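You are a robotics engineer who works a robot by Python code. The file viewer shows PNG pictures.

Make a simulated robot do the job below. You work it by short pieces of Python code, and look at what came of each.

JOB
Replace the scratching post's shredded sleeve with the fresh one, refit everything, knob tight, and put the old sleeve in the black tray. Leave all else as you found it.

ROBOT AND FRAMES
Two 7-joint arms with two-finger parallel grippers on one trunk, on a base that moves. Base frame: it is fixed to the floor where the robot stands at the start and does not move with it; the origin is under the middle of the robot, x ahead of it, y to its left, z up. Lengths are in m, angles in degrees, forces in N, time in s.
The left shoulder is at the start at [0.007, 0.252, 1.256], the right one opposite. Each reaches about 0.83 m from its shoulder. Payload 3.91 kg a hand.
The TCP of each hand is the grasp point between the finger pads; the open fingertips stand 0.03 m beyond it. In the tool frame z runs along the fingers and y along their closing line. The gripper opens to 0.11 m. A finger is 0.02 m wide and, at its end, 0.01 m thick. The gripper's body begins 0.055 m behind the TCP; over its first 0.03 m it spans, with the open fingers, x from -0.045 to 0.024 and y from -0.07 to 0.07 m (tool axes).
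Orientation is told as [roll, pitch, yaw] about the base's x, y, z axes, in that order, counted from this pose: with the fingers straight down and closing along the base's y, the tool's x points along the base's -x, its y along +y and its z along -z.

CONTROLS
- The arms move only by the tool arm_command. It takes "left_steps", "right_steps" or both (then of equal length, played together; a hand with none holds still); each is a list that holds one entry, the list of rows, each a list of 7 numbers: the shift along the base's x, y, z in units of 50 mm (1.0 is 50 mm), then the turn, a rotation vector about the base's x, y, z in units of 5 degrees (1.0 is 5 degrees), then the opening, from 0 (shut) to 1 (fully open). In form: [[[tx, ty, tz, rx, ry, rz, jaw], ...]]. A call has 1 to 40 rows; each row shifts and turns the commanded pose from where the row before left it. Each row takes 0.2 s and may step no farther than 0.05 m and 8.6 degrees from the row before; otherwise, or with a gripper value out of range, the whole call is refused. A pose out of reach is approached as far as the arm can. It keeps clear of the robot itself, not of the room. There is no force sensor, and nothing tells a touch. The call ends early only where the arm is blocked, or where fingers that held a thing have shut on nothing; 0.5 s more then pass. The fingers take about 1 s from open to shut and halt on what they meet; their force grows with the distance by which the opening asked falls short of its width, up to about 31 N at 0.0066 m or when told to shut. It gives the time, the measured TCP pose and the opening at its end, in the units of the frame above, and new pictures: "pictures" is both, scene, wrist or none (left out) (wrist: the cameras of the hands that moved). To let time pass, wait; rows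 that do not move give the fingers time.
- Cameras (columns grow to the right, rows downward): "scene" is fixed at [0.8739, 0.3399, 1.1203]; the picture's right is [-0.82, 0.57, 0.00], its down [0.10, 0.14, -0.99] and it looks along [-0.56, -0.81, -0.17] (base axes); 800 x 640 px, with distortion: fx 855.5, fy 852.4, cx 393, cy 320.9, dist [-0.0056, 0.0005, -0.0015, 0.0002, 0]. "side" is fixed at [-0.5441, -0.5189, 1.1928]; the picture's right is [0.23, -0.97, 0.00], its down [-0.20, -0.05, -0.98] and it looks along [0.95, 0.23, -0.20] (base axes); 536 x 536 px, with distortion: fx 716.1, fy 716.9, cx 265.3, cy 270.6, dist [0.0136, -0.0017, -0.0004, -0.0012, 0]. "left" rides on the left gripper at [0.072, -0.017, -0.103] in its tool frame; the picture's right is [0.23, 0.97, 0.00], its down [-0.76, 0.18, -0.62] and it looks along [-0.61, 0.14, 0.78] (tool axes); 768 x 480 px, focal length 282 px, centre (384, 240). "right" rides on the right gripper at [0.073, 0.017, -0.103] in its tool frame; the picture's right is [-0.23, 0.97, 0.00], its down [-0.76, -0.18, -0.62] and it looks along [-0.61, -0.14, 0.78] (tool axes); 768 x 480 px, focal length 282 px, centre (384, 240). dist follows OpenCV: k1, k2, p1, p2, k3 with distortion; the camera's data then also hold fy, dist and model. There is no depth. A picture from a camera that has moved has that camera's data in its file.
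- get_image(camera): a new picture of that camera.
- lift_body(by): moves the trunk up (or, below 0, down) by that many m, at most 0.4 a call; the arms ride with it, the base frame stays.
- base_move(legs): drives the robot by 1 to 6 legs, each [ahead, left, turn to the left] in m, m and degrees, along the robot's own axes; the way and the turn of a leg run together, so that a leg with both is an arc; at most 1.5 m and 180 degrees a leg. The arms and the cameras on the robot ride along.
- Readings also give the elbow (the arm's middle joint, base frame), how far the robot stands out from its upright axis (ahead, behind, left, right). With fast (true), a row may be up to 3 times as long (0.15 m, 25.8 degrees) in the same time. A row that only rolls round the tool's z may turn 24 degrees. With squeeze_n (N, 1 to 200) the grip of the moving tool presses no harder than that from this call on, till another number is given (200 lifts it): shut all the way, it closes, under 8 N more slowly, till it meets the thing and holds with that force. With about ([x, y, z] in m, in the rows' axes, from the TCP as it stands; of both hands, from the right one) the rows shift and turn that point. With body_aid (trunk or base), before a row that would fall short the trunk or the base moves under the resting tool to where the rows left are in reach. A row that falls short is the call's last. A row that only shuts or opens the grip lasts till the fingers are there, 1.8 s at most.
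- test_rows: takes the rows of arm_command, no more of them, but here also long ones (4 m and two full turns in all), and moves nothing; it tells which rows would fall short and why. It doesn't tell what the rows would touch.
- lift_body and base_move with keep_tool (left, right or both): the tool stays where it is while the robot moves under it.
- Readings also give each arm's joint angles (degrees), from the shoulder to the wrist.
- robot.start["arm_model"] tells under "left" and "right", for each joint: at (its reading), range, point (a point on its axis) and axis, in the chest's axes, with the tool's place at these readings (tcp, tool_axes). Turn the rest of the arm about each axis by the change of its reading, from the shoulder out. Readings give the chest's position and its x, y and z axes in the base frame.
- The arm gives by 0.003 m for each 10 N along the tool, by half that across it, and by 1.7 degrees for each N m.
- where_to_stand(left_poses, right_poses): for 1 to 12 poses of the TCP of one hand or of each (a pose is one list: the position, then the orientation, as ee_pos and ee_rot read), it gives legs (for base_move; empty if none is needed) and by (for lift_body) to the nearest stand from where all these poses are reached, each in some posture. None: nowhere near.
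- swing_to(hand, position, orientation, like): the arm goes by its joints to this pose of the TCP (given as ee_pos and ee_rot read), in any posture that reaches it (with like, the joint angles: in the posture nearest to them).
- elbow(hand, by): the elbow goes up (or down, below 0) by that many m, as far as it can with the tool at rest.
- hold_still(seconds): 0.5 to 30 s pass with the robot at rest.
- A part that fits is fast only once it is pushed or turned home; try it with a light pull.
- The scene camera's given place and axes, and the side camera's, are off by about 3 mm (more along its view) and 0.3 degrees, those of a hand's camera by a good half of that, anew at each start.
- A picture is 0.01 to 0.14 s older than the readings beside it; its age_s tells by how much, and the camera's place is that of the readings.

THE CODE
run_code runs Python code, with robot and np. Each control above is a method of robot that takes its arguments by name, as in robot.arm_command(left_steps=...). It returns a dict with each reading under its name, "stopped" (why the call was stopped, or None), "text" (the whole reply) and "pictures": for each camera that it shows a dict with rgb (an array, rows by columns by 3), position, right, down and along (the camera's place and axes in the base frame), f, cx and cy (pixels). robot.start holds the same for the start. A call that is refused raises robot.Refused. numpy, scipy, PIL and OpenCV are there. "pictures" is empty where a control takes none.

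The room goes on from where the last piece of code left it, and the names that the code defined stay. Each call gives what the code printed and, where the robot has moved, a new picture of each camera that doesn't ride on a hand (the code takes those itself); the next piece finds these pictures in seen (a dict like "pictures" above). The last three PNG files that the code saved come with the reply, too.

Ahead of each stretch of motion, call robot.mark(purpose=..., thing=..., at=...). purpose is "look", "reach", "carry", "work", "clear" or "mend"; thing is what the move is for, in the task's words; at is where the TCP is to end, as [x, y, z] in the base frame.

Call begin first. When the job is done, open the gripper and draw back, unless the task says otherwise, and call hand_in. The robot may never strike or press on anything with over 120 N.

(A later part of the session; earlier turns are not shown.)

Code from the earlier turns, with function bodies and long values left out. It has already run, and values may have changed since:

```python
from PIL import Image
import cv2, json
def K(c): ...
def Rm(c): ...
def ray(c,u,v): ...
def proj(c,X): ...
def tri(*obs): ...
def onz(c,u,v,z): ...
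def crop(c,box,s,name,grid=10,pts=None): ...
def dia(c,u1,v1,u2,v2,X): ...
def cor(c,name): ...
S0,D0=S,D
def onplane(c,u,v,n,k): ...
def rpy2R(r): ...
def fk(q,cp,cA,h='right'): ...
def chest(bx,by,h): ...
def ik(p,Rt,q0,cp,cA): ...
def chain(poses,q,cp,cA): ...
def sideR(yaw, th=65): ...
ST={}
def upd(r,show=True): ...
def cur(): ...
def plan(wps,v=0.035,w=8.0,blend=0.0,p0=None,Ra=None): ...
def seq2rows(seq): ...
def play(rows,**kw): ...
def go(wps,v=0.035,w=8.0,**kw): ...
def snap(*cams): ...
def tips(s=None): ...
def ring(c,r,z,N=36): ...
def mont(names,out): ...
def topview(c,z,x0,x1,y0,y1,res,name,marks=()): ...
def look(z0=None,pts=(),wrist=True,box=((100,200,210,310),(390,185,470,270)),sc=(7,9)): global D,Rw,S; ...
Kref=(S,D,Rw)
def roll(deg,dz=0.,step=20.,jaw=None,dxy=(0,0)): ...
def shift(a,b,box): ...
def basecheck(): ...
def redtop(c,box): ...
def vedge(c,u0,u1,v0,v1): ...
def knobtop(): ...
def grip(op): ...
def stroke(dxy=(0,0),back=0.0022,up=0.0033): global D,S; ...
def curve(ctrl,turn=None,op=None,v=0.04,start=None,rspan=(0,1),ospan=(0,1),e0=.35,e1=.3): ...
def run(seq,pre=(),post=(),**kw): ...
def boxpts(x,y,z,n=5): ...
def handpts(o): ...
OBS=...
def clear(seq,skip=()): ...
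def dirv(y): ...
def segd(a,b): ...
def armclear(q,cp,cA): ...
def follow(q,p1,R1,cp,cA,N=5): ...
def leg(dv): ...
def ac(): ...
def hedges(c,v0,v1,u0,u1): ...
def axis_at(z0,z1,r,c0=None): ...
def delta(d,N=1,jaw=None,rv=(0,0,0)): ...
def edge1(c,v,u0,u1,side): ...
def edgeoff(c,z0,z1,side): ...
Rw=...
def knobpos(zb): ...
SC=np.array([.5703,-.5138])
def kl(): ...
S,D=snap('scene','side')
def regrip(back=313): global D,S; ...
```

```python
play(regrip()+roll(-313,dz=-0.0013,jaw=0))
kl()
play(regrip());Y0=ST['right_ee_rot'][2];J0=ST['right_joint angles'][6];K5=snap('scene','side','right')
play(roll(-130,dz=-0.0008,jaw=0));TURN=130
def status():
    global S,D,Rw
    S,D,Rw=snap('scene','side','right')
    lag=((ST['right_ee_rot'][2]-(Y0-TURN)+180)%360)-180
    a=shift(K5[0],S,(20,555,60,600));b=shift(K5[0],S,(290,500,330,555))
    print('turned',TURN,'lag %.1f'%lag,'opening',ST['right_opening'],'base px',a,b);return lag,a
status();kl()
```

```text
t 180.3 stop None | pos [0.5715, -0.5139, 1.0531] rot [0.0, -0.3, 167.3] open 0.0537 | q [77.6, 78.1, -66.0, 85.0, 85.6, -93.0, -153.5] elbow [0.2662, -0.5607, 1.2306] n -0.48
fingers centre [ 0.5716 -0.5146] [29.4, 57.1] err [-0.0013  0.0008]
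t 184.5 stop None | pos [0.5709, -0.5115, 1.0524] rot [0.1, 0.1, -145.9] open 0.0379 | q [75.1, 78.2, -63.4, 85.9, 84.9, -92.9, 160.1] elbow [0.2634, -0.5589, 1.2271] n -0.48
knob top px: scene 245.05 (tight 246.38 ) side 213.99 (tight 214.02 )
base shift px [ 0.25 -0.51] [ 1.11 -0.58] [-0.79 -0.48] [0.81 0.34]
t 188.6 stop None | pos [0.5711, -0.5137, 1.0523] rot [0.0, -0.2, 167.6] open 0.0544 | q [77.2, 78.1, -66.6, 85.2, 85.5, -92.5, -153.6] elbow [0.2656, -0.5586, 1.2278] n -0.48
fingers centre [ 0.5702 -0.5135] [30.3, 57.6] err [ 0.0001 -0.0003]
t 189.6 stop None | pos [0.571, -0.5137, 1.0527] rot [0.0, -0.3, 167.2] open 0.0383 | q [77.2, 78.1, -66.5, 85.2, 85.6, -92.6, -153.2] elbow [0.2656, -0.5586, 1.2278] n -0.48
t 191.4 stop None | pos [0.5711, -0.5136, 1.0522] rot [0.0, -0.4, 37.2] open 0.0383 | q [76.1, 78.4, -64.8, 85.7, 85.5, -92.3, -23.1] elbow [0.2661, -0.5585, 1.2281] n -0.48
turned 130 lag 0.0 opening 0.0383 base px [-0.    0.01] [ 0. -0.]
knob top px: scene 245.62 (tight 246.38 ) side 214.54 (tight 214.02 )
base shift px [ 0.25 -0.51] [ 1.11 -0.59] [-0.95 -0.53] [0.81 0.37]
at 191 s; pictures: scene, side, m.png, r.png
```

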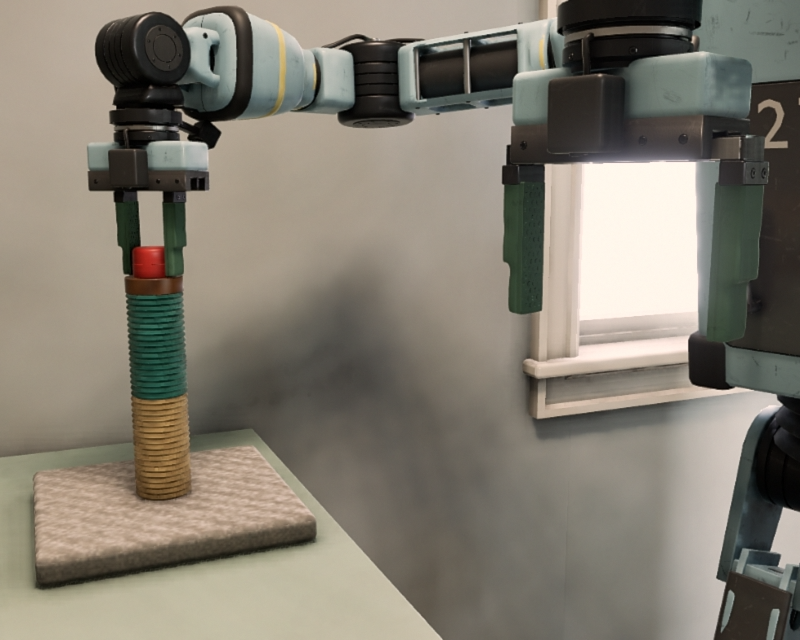

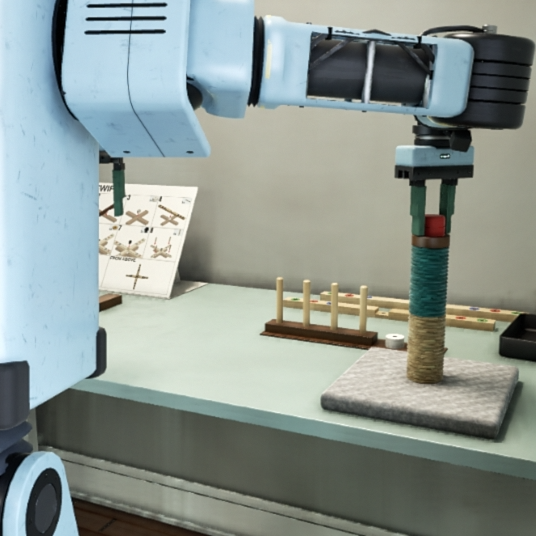

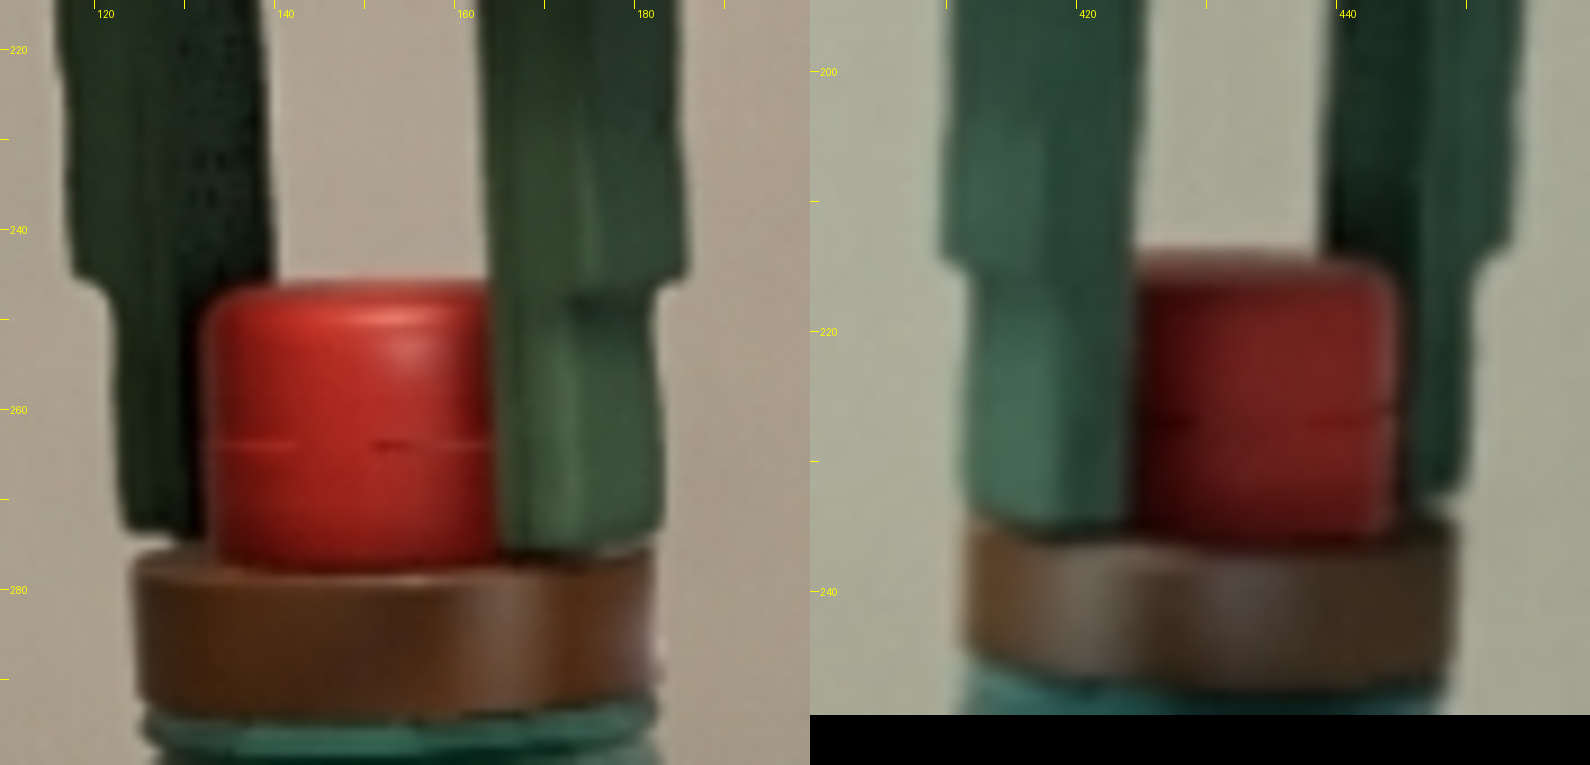

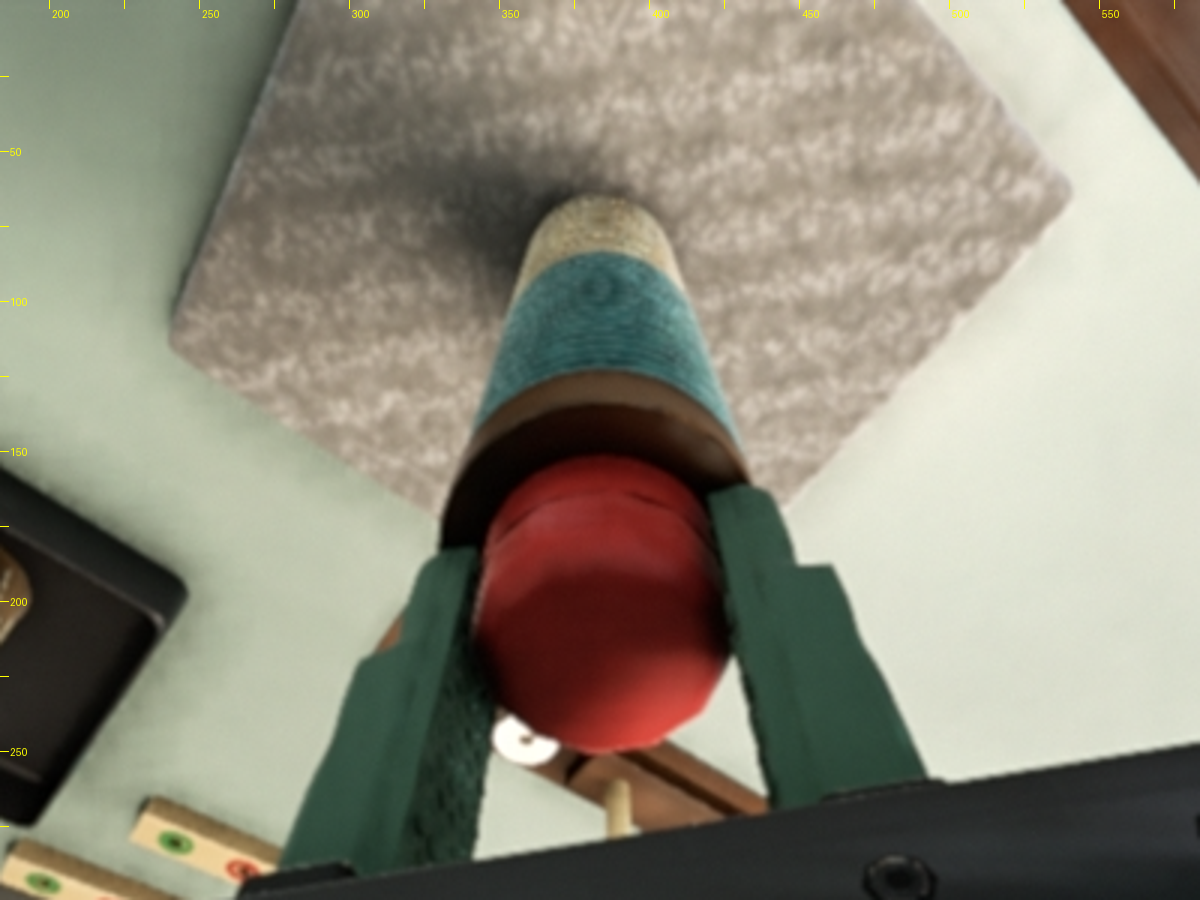

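```python
frames=[Rw['rgb']];O0=ST['right_opening']
def strip():
    ims=[cv2.resize(f[140:262,325:445],None,fx=3,fy=3,interpolation=cv2.INTER_CUBIC) for f in frames[-8:]]
    while len(ims)%4: ims.append(np.zeros_like(ims[0]))
    Image.fromarray(np.vstack([np.hstack(ims[i:i+4]) for i in range(0,len(ims),4)])).save('k.png')
while TURN<305:
    r=upd(robot.arm_command(right_steps=[roll(-14,dz=-0.00005,step=7,jaw=0)]),False);TURN+=14
    lag,a=status();frames.append(Rw['rgb'])
    if r['stopped'] or lag>1.2 or a is None or np.abs(a).max()>1 or abs(ST['right_opening']-O0)>0.0004: print('stop',r['stopped']);break
strip();kl()
```

```text
turned 144 lag 0.0 opening 0.0383 base px [ 0.01 -0.  ] [ 0.02 -0.01]
turned 158 lag 0.1 opening 0.0383 base px [-0.   -0.01] [ 0.02 -0.01]
turned 172 lag 0.2 opening 0.0383 base px [-0.01  0.  ] [0.02 0.01]
turned 186 lag 0.4 opening 0.0383 base px [0.03 0.01] [0.04 0.01]
turned 200 lag 0.5 opening 0.0383 base px [0.05 0.01] [ 0.02 -0.01]
turned 214 lag 0.5 opening 0.0388 base px [0.03 0.  ] [0.03 0.02]
stop None
knob top px: scene 244.54 (tight 246.38 ) side 213.8 (tight 214.02 )
base shift px [ 0.27 -0.52] [ 1.1  -0.55] [ 2.16 -0.99] [0.76 0.33]
at 196 s; pictures: scene, side, k.png, m.png, r.png
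```

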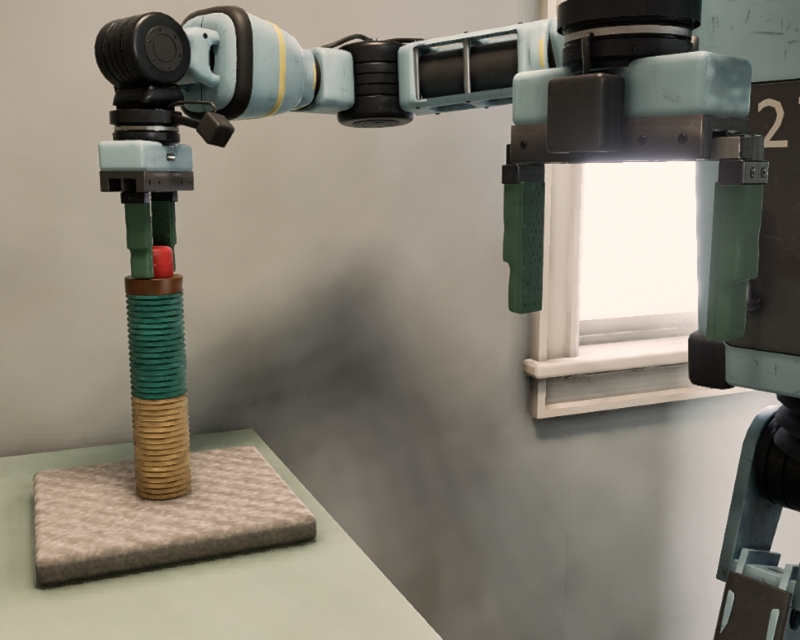

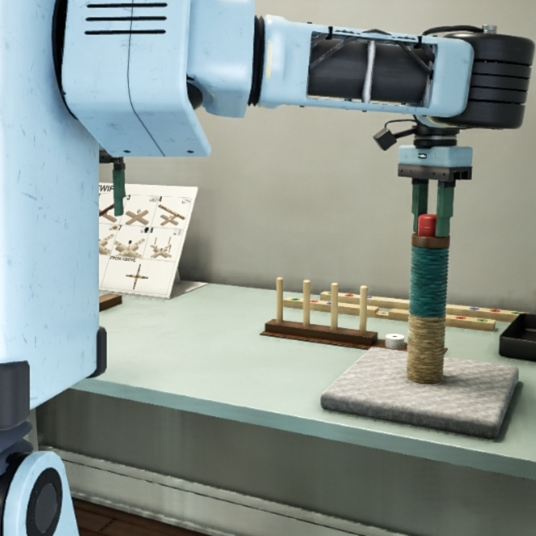

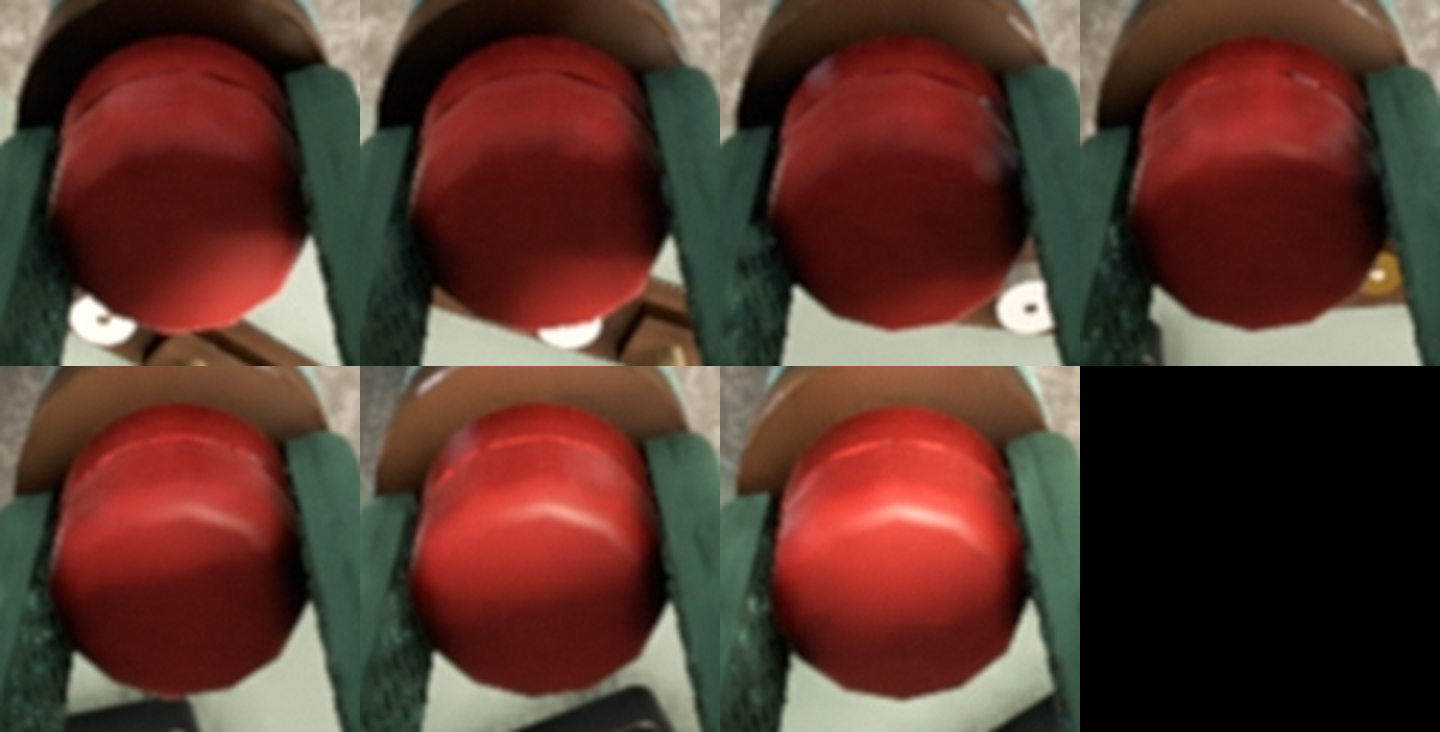

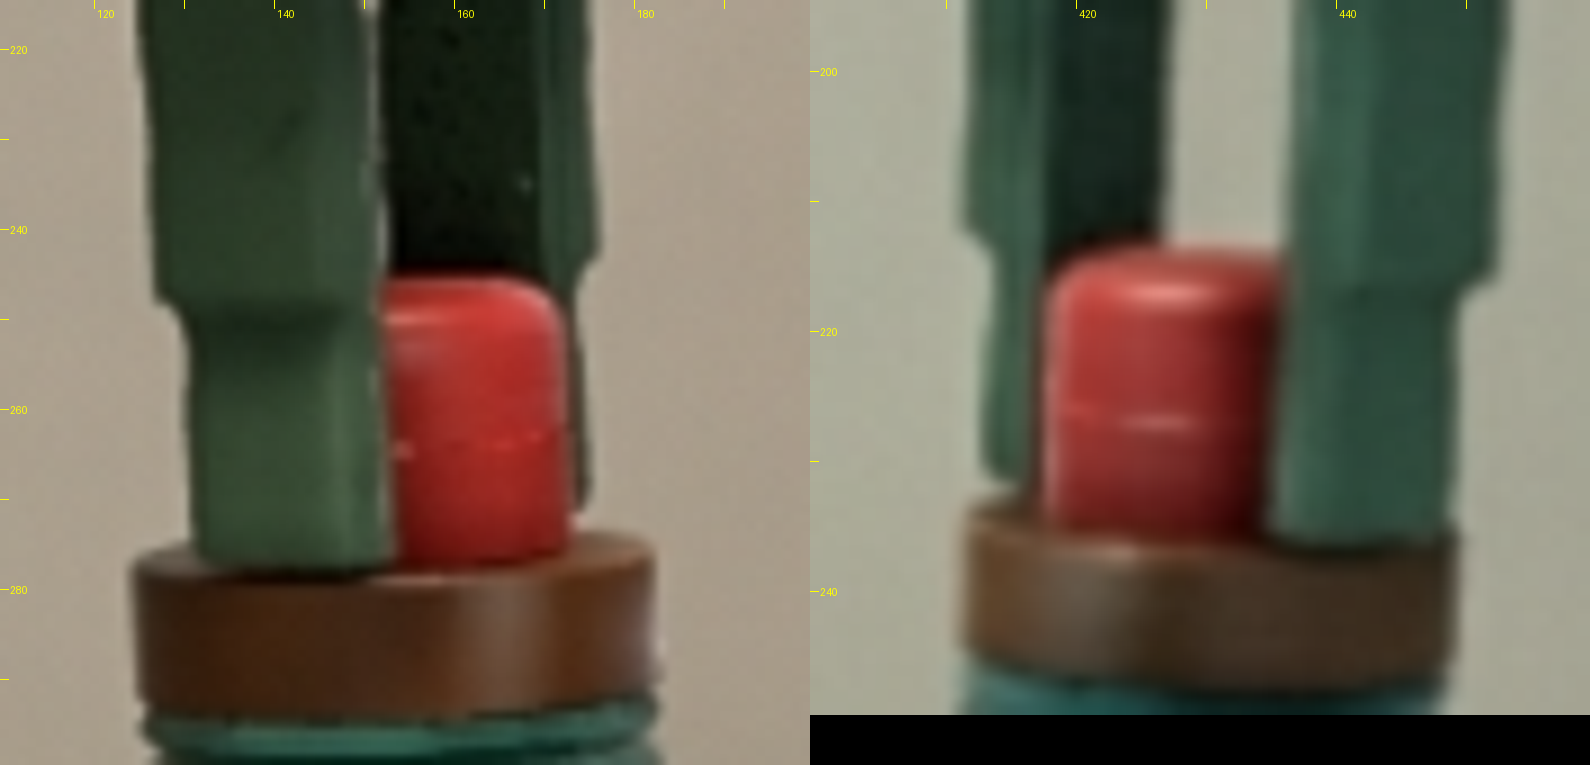

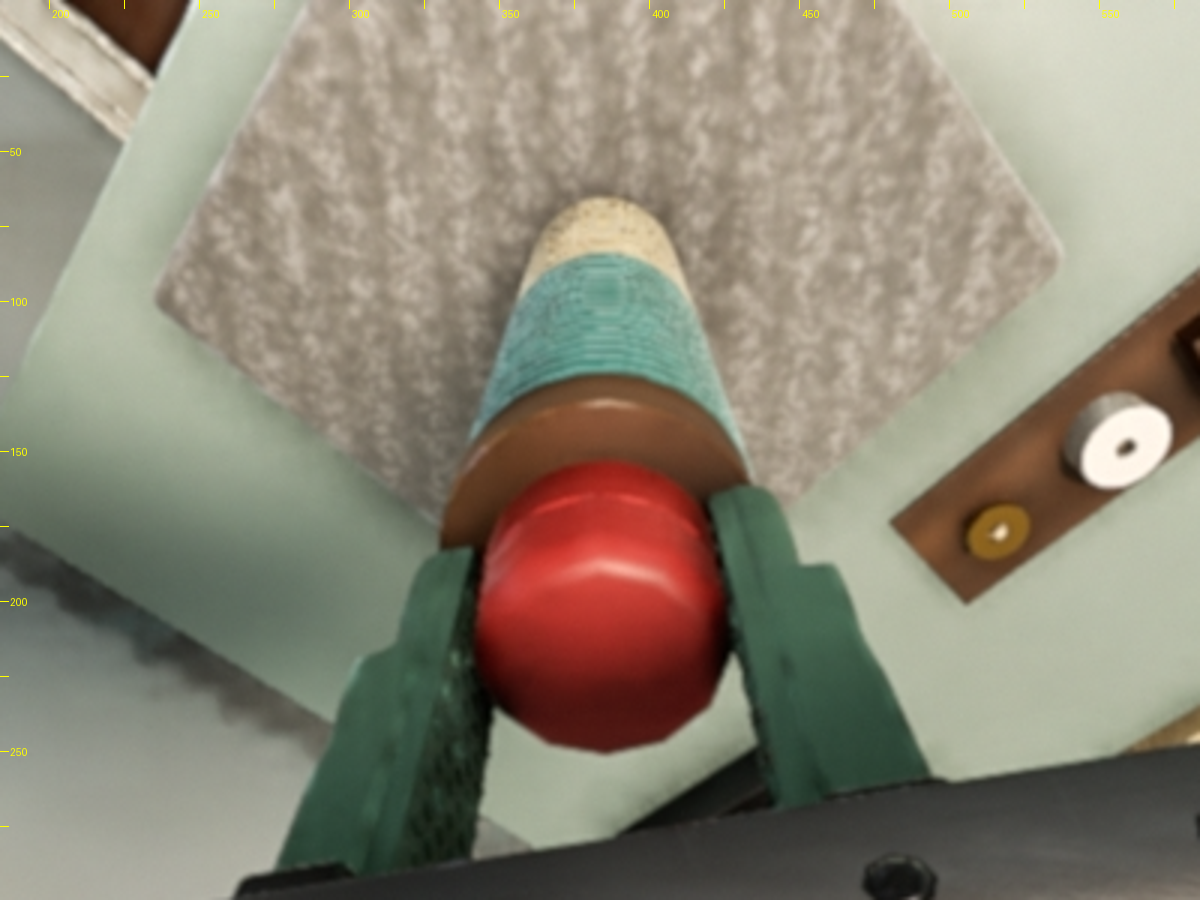

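```python
def facet(c):
    """angle (mod 30) of the knob's corners in the base frame, from the hand camera"""
    a=c['rgb'].astype('f4');red=(a[...,0]-a[...,1])/(a[...,0]+a[...,1]+8)
    cam=np.array(c['position']);cen=onz(c,384,213,1.044);base=np.arctan2(*(cen[:2]-cam[:2])[::-1])
    an=base+np.radians(np.arange(-60,60,1.));rr=np.arange(.012,.027,.00005);out=[]
    for t in an:
        uv=proj(c,np.c_[cen[0]+rr*np.cos(t),cen[1]+rr*np.sin(t),np.full_like(rr,1.044)]).astype('f4')
        g=cv2.remap(red,uv[:,:1],uv[:,1:],cv2.INTER_LINEAR)[:,0];out.append(rr[np.argmax(g<.5*g[:40].mean())])
    A=np.c_[np.ones_like(an),np.cos(an),np.sin(an),np.cos(2*an),np.sin(2*an),np.cos(12*an),np.sin(12*an)];k=np.linalg.lstsq(A,out,rcond=None)[0]
    return round(float(np.degrees(np.arctan2(k[-1],k[-2]))/12%30),1),round(float(np.hypot(k[-1],k[-2])*1e3),2)
print('original',facet(Kref[2]),'now',facet(Rw));f0=facet(Rw)[0];frames=[Rw['rgb']]
for i in range(8):
    r=upd(robot.arm_command(right_steps=[roll(-10,step=5,jaw=0)]),False);TURN+=10
    lag,a=status();frames.append(Rw['rgb']);f,amp=facet(Rw);moved=((f0-f+10)%30)-10;f0=f;print('   knob followed by %.1f'%moved,amp)
    if r['stopped'] or lag>2 or a is None or np.abs(a).max()>1 or moved<4: break
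strip();kl()
```

```text
original (18.8, 0.17) now (2.2, 0.16)
turned 224 lag 0.4 opening 0.0388 base px [0.02 0.01] [-0.02  0.02]
   knob followed by 1.5 0.03
knob top px: scene 245.47 (tight 246.38 ) side 213.73 (tight 214.02 )
base shift px [ 0.27 -0.51] [ 1.12 -0.56] [-0.5  -0.45] [0.75 0.38]
at 197 s; pictures: scene, side, k.png, m.png, r.png
```

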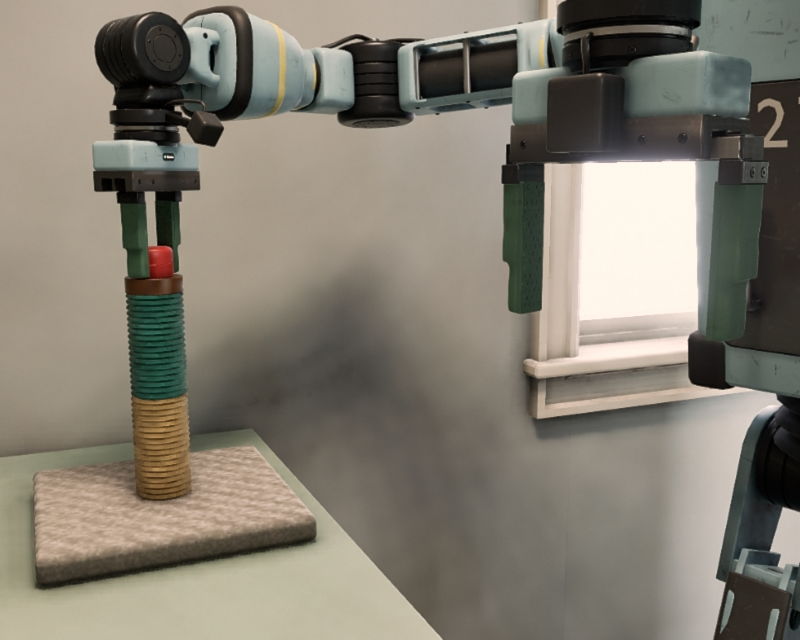

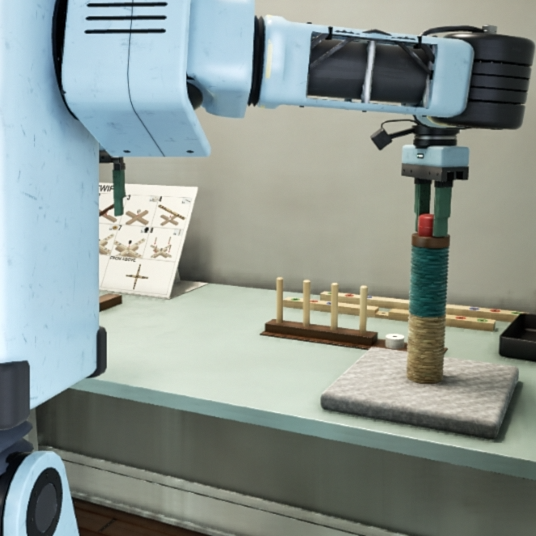

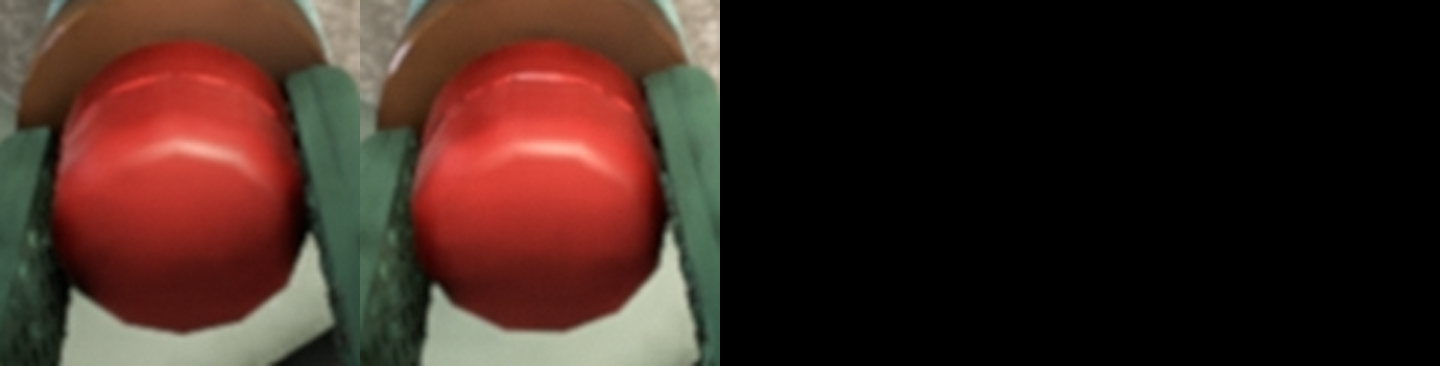

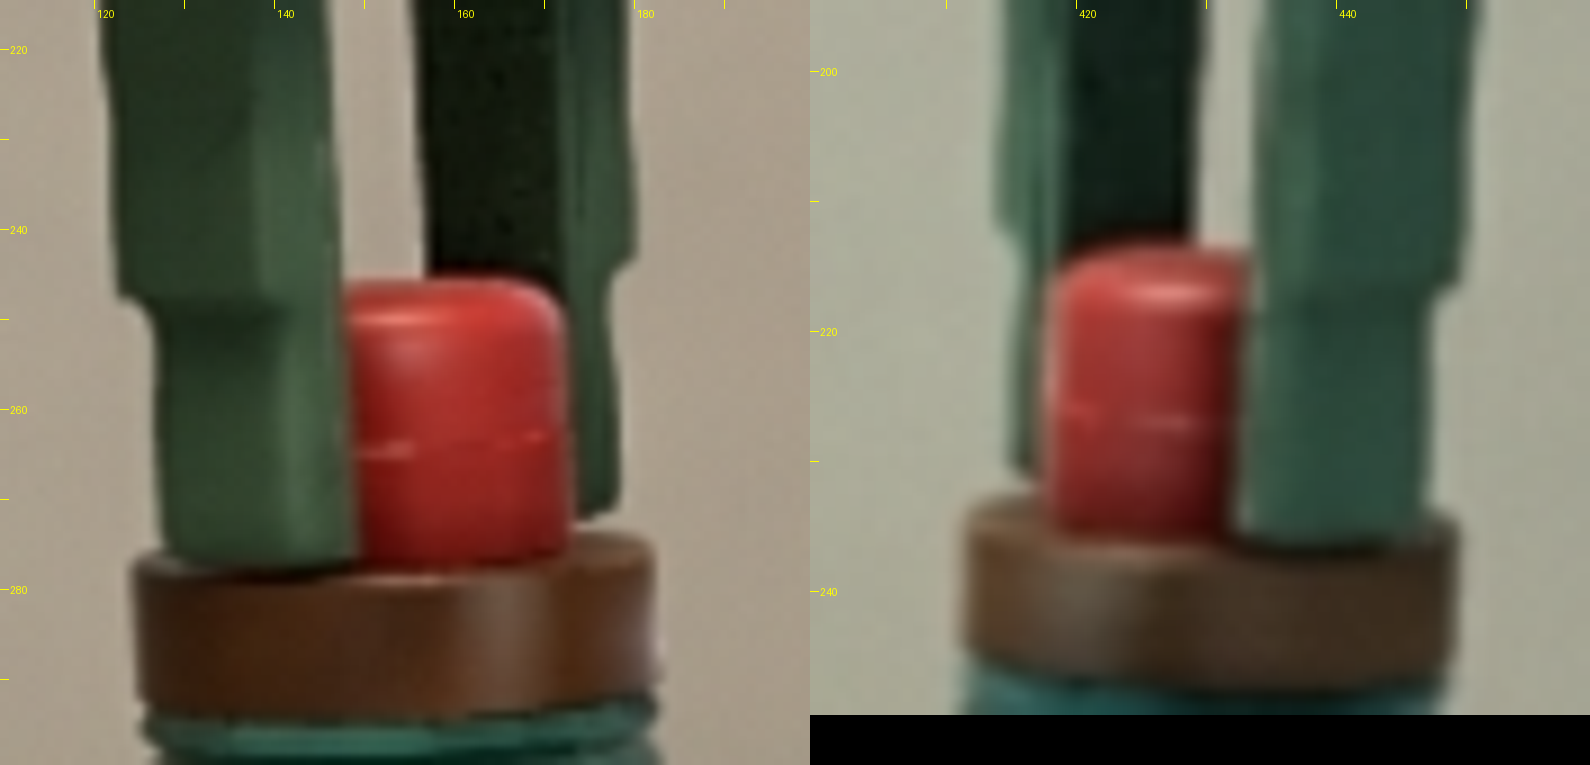

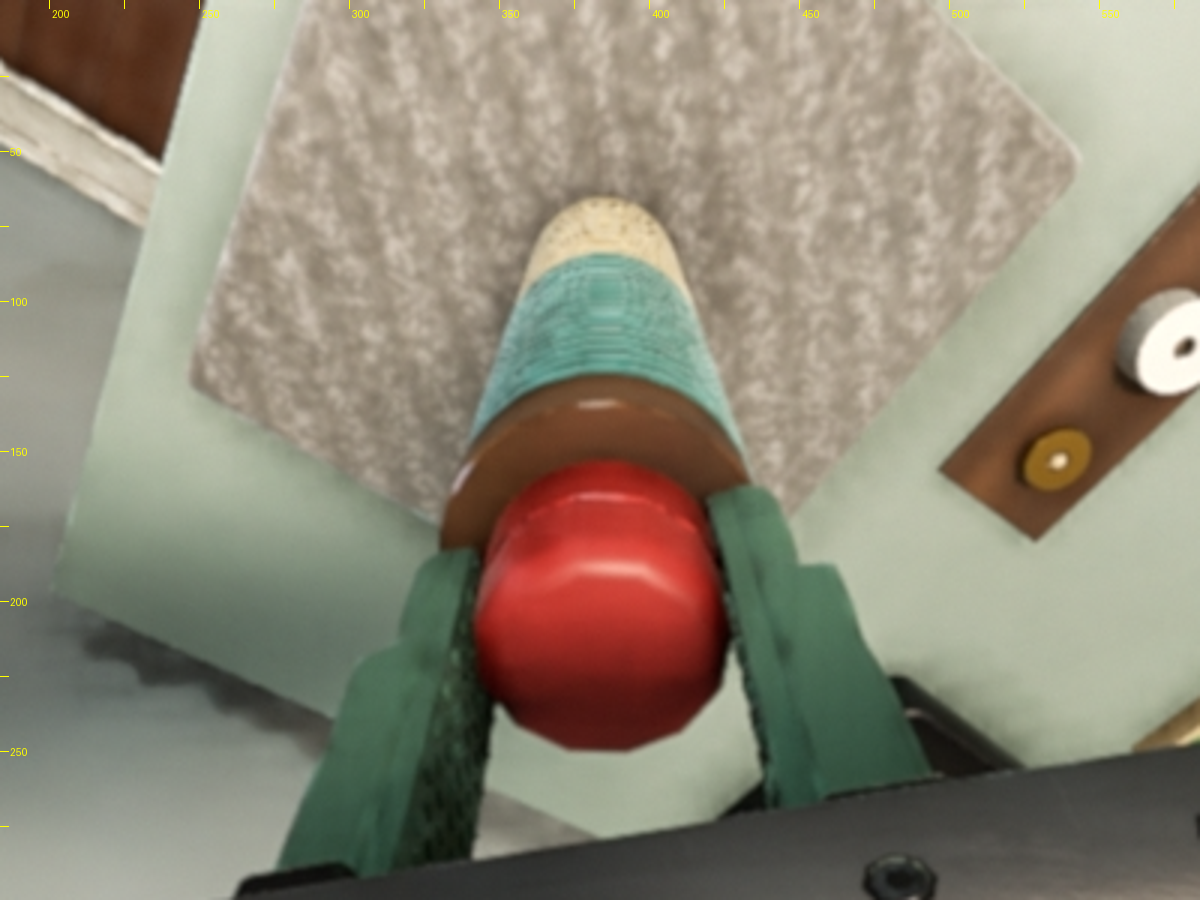

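```python
print('j7',ST['right_joint angles'][6])
play(roll(-30,step=7.5,jaw=0));TURN+=30
status();frames.append(Rw['rgb']);print(facet(Rw))
strip();kl()
```

```text
j7 70.7
t 199.0 stop None | pos [0.5712, -0.5123, 1.0508] rot [-0.2, 0.1, -86.3] open 0.0389 | q [74.8, 78.0, -63.2, 85.4, 85.0, -93.1, 100.5] elbow [0.2636, -0.56, 1.2294] n -0.48
turned 254 lag 0.5 opening 0.0389 base px [-0.01  0.03] [-0.02  0.02]
(2.4, 0.12)
knob top px: scene 246.05 (tight 246.38 ) side 199.5 (tight 214.02 )
base shift px [ 0.13 -0.48] [ 1.09 -0.57] [-0.77 -0.52] [0.77 0.38]
at 199 s; pictures: scene, side, k.png, m.png, r.png
```

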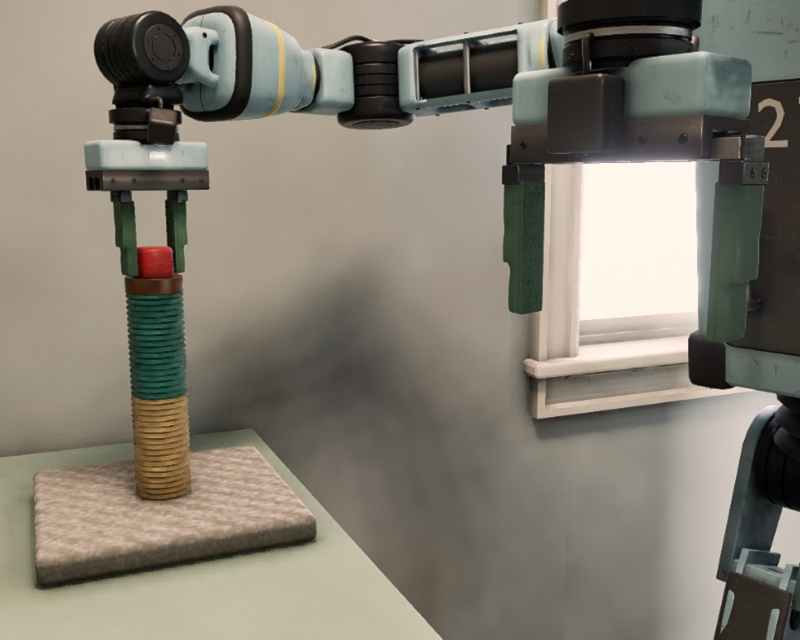

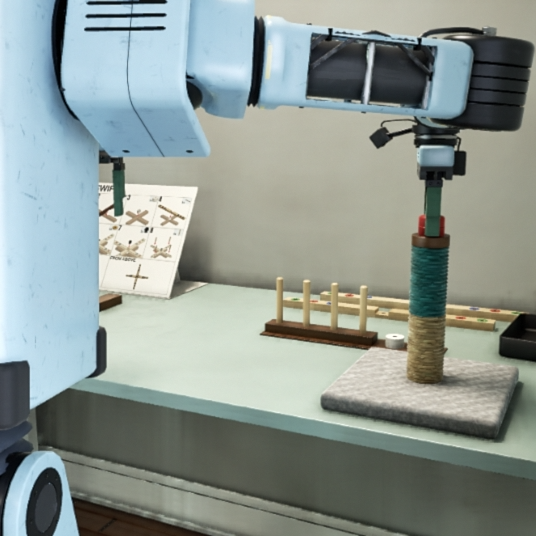

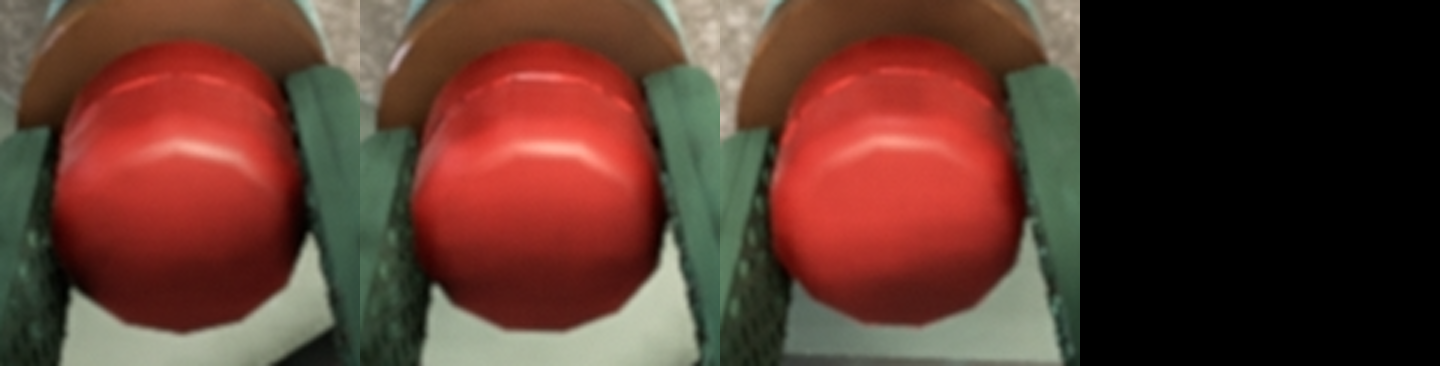

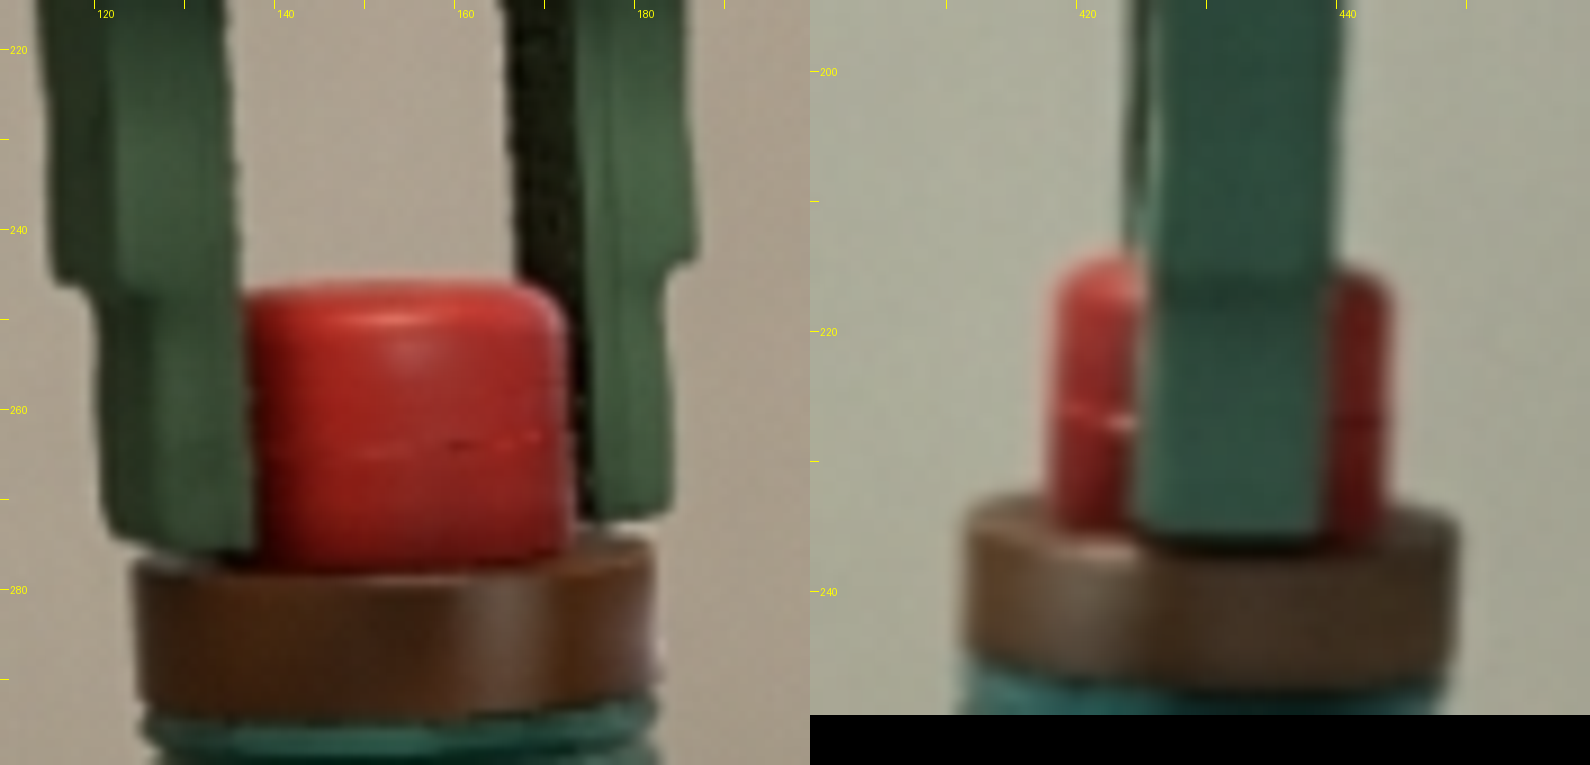

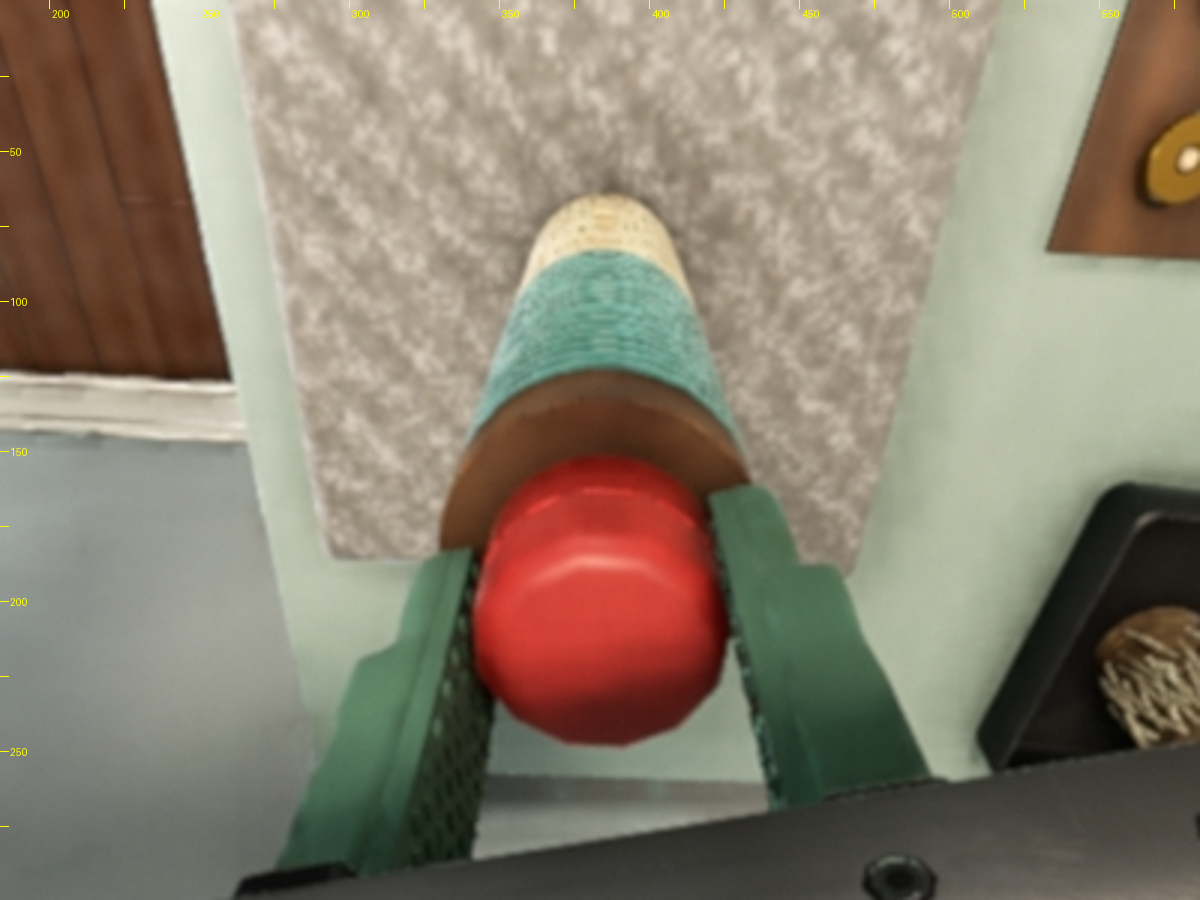

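```python
OBS['knob']=(SC,.02,1.048)
robot.mark(purpose='clear',thing='knob',at=[.47,-.41,1.12])
play(grip(0.075))
p,_=cur()
seq=curve([p+[0,.015,.055],p+[-.02,.06,.075],[.47,-.41,1.12]],op=0.11,v=0.035)
if clear(seq,skip=('new',))>0.008: run(seq)
look(box=((90,225,230,515),(385,200,475,400)),sc=(4,6),wrist=False);knobtop();basecheck()
Image.fromarray(Rw['rgb']).save('r.png')
print('cap+knob vs start',shift(S0,S,(115,238,192,310)))
print('others vs start: rack',shift(D0,D,(325,275,375,345)),'bars',shift(D0,D,(450,300,497,333)),'tray',shift(D0,D,(495,330,535,362)),'white',shift(D0,D,(380,328,402,348)))
Image.fromarray(np.hstack([D0['rgb'][170:480,100:],D['rgb'][170:480,100:]])).resize((1744,620),Image.BICUBIC).save('c.png')
```

```text
t 199.8 stop None | pos [0.5706, -0.5128, 1.0508] rot [-0.1, 0.0, -87.0] open 0.0748 | q [74.7, 78.0, -63.2, 85.5, 85.0, -93.0, 101.0] elbow [0.2649, -0.5581, 1.2267] n -0.48
clearance {'rod': 0.026, 'plate': 0.237, 'peg': 0.28, 'peg2': 0.321, 'knob': 0.017}
t 201.9 stop None | pos [0.4687, -0.4106, 1.1208] rot [0.0, -0.2, -87.0] open 0.108 | q [80.4, 88.0, -61.5, 118.9, 94.4, -99.6, 125.9] elbow [0.2155, -0.5784, 1.2559] n -0.51
knob top px: scene 246.32 (tight 246.38 ) side 214.02 (tight 214.02 )
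base shift px [-0.08 -0.42] [ 1.1  -0.55] [ 0.5  -0.19] [1.15 0.66]
cap+knob vs start [ 0.77 -0.11]
others vs start: rack [0.08 0.02] bars [-0.01 -0.04] tray [-0.01 -0.02] white [-0.01  0.01]
at 202 s; pictures: scene, side, m.png, r.png, c.png
```

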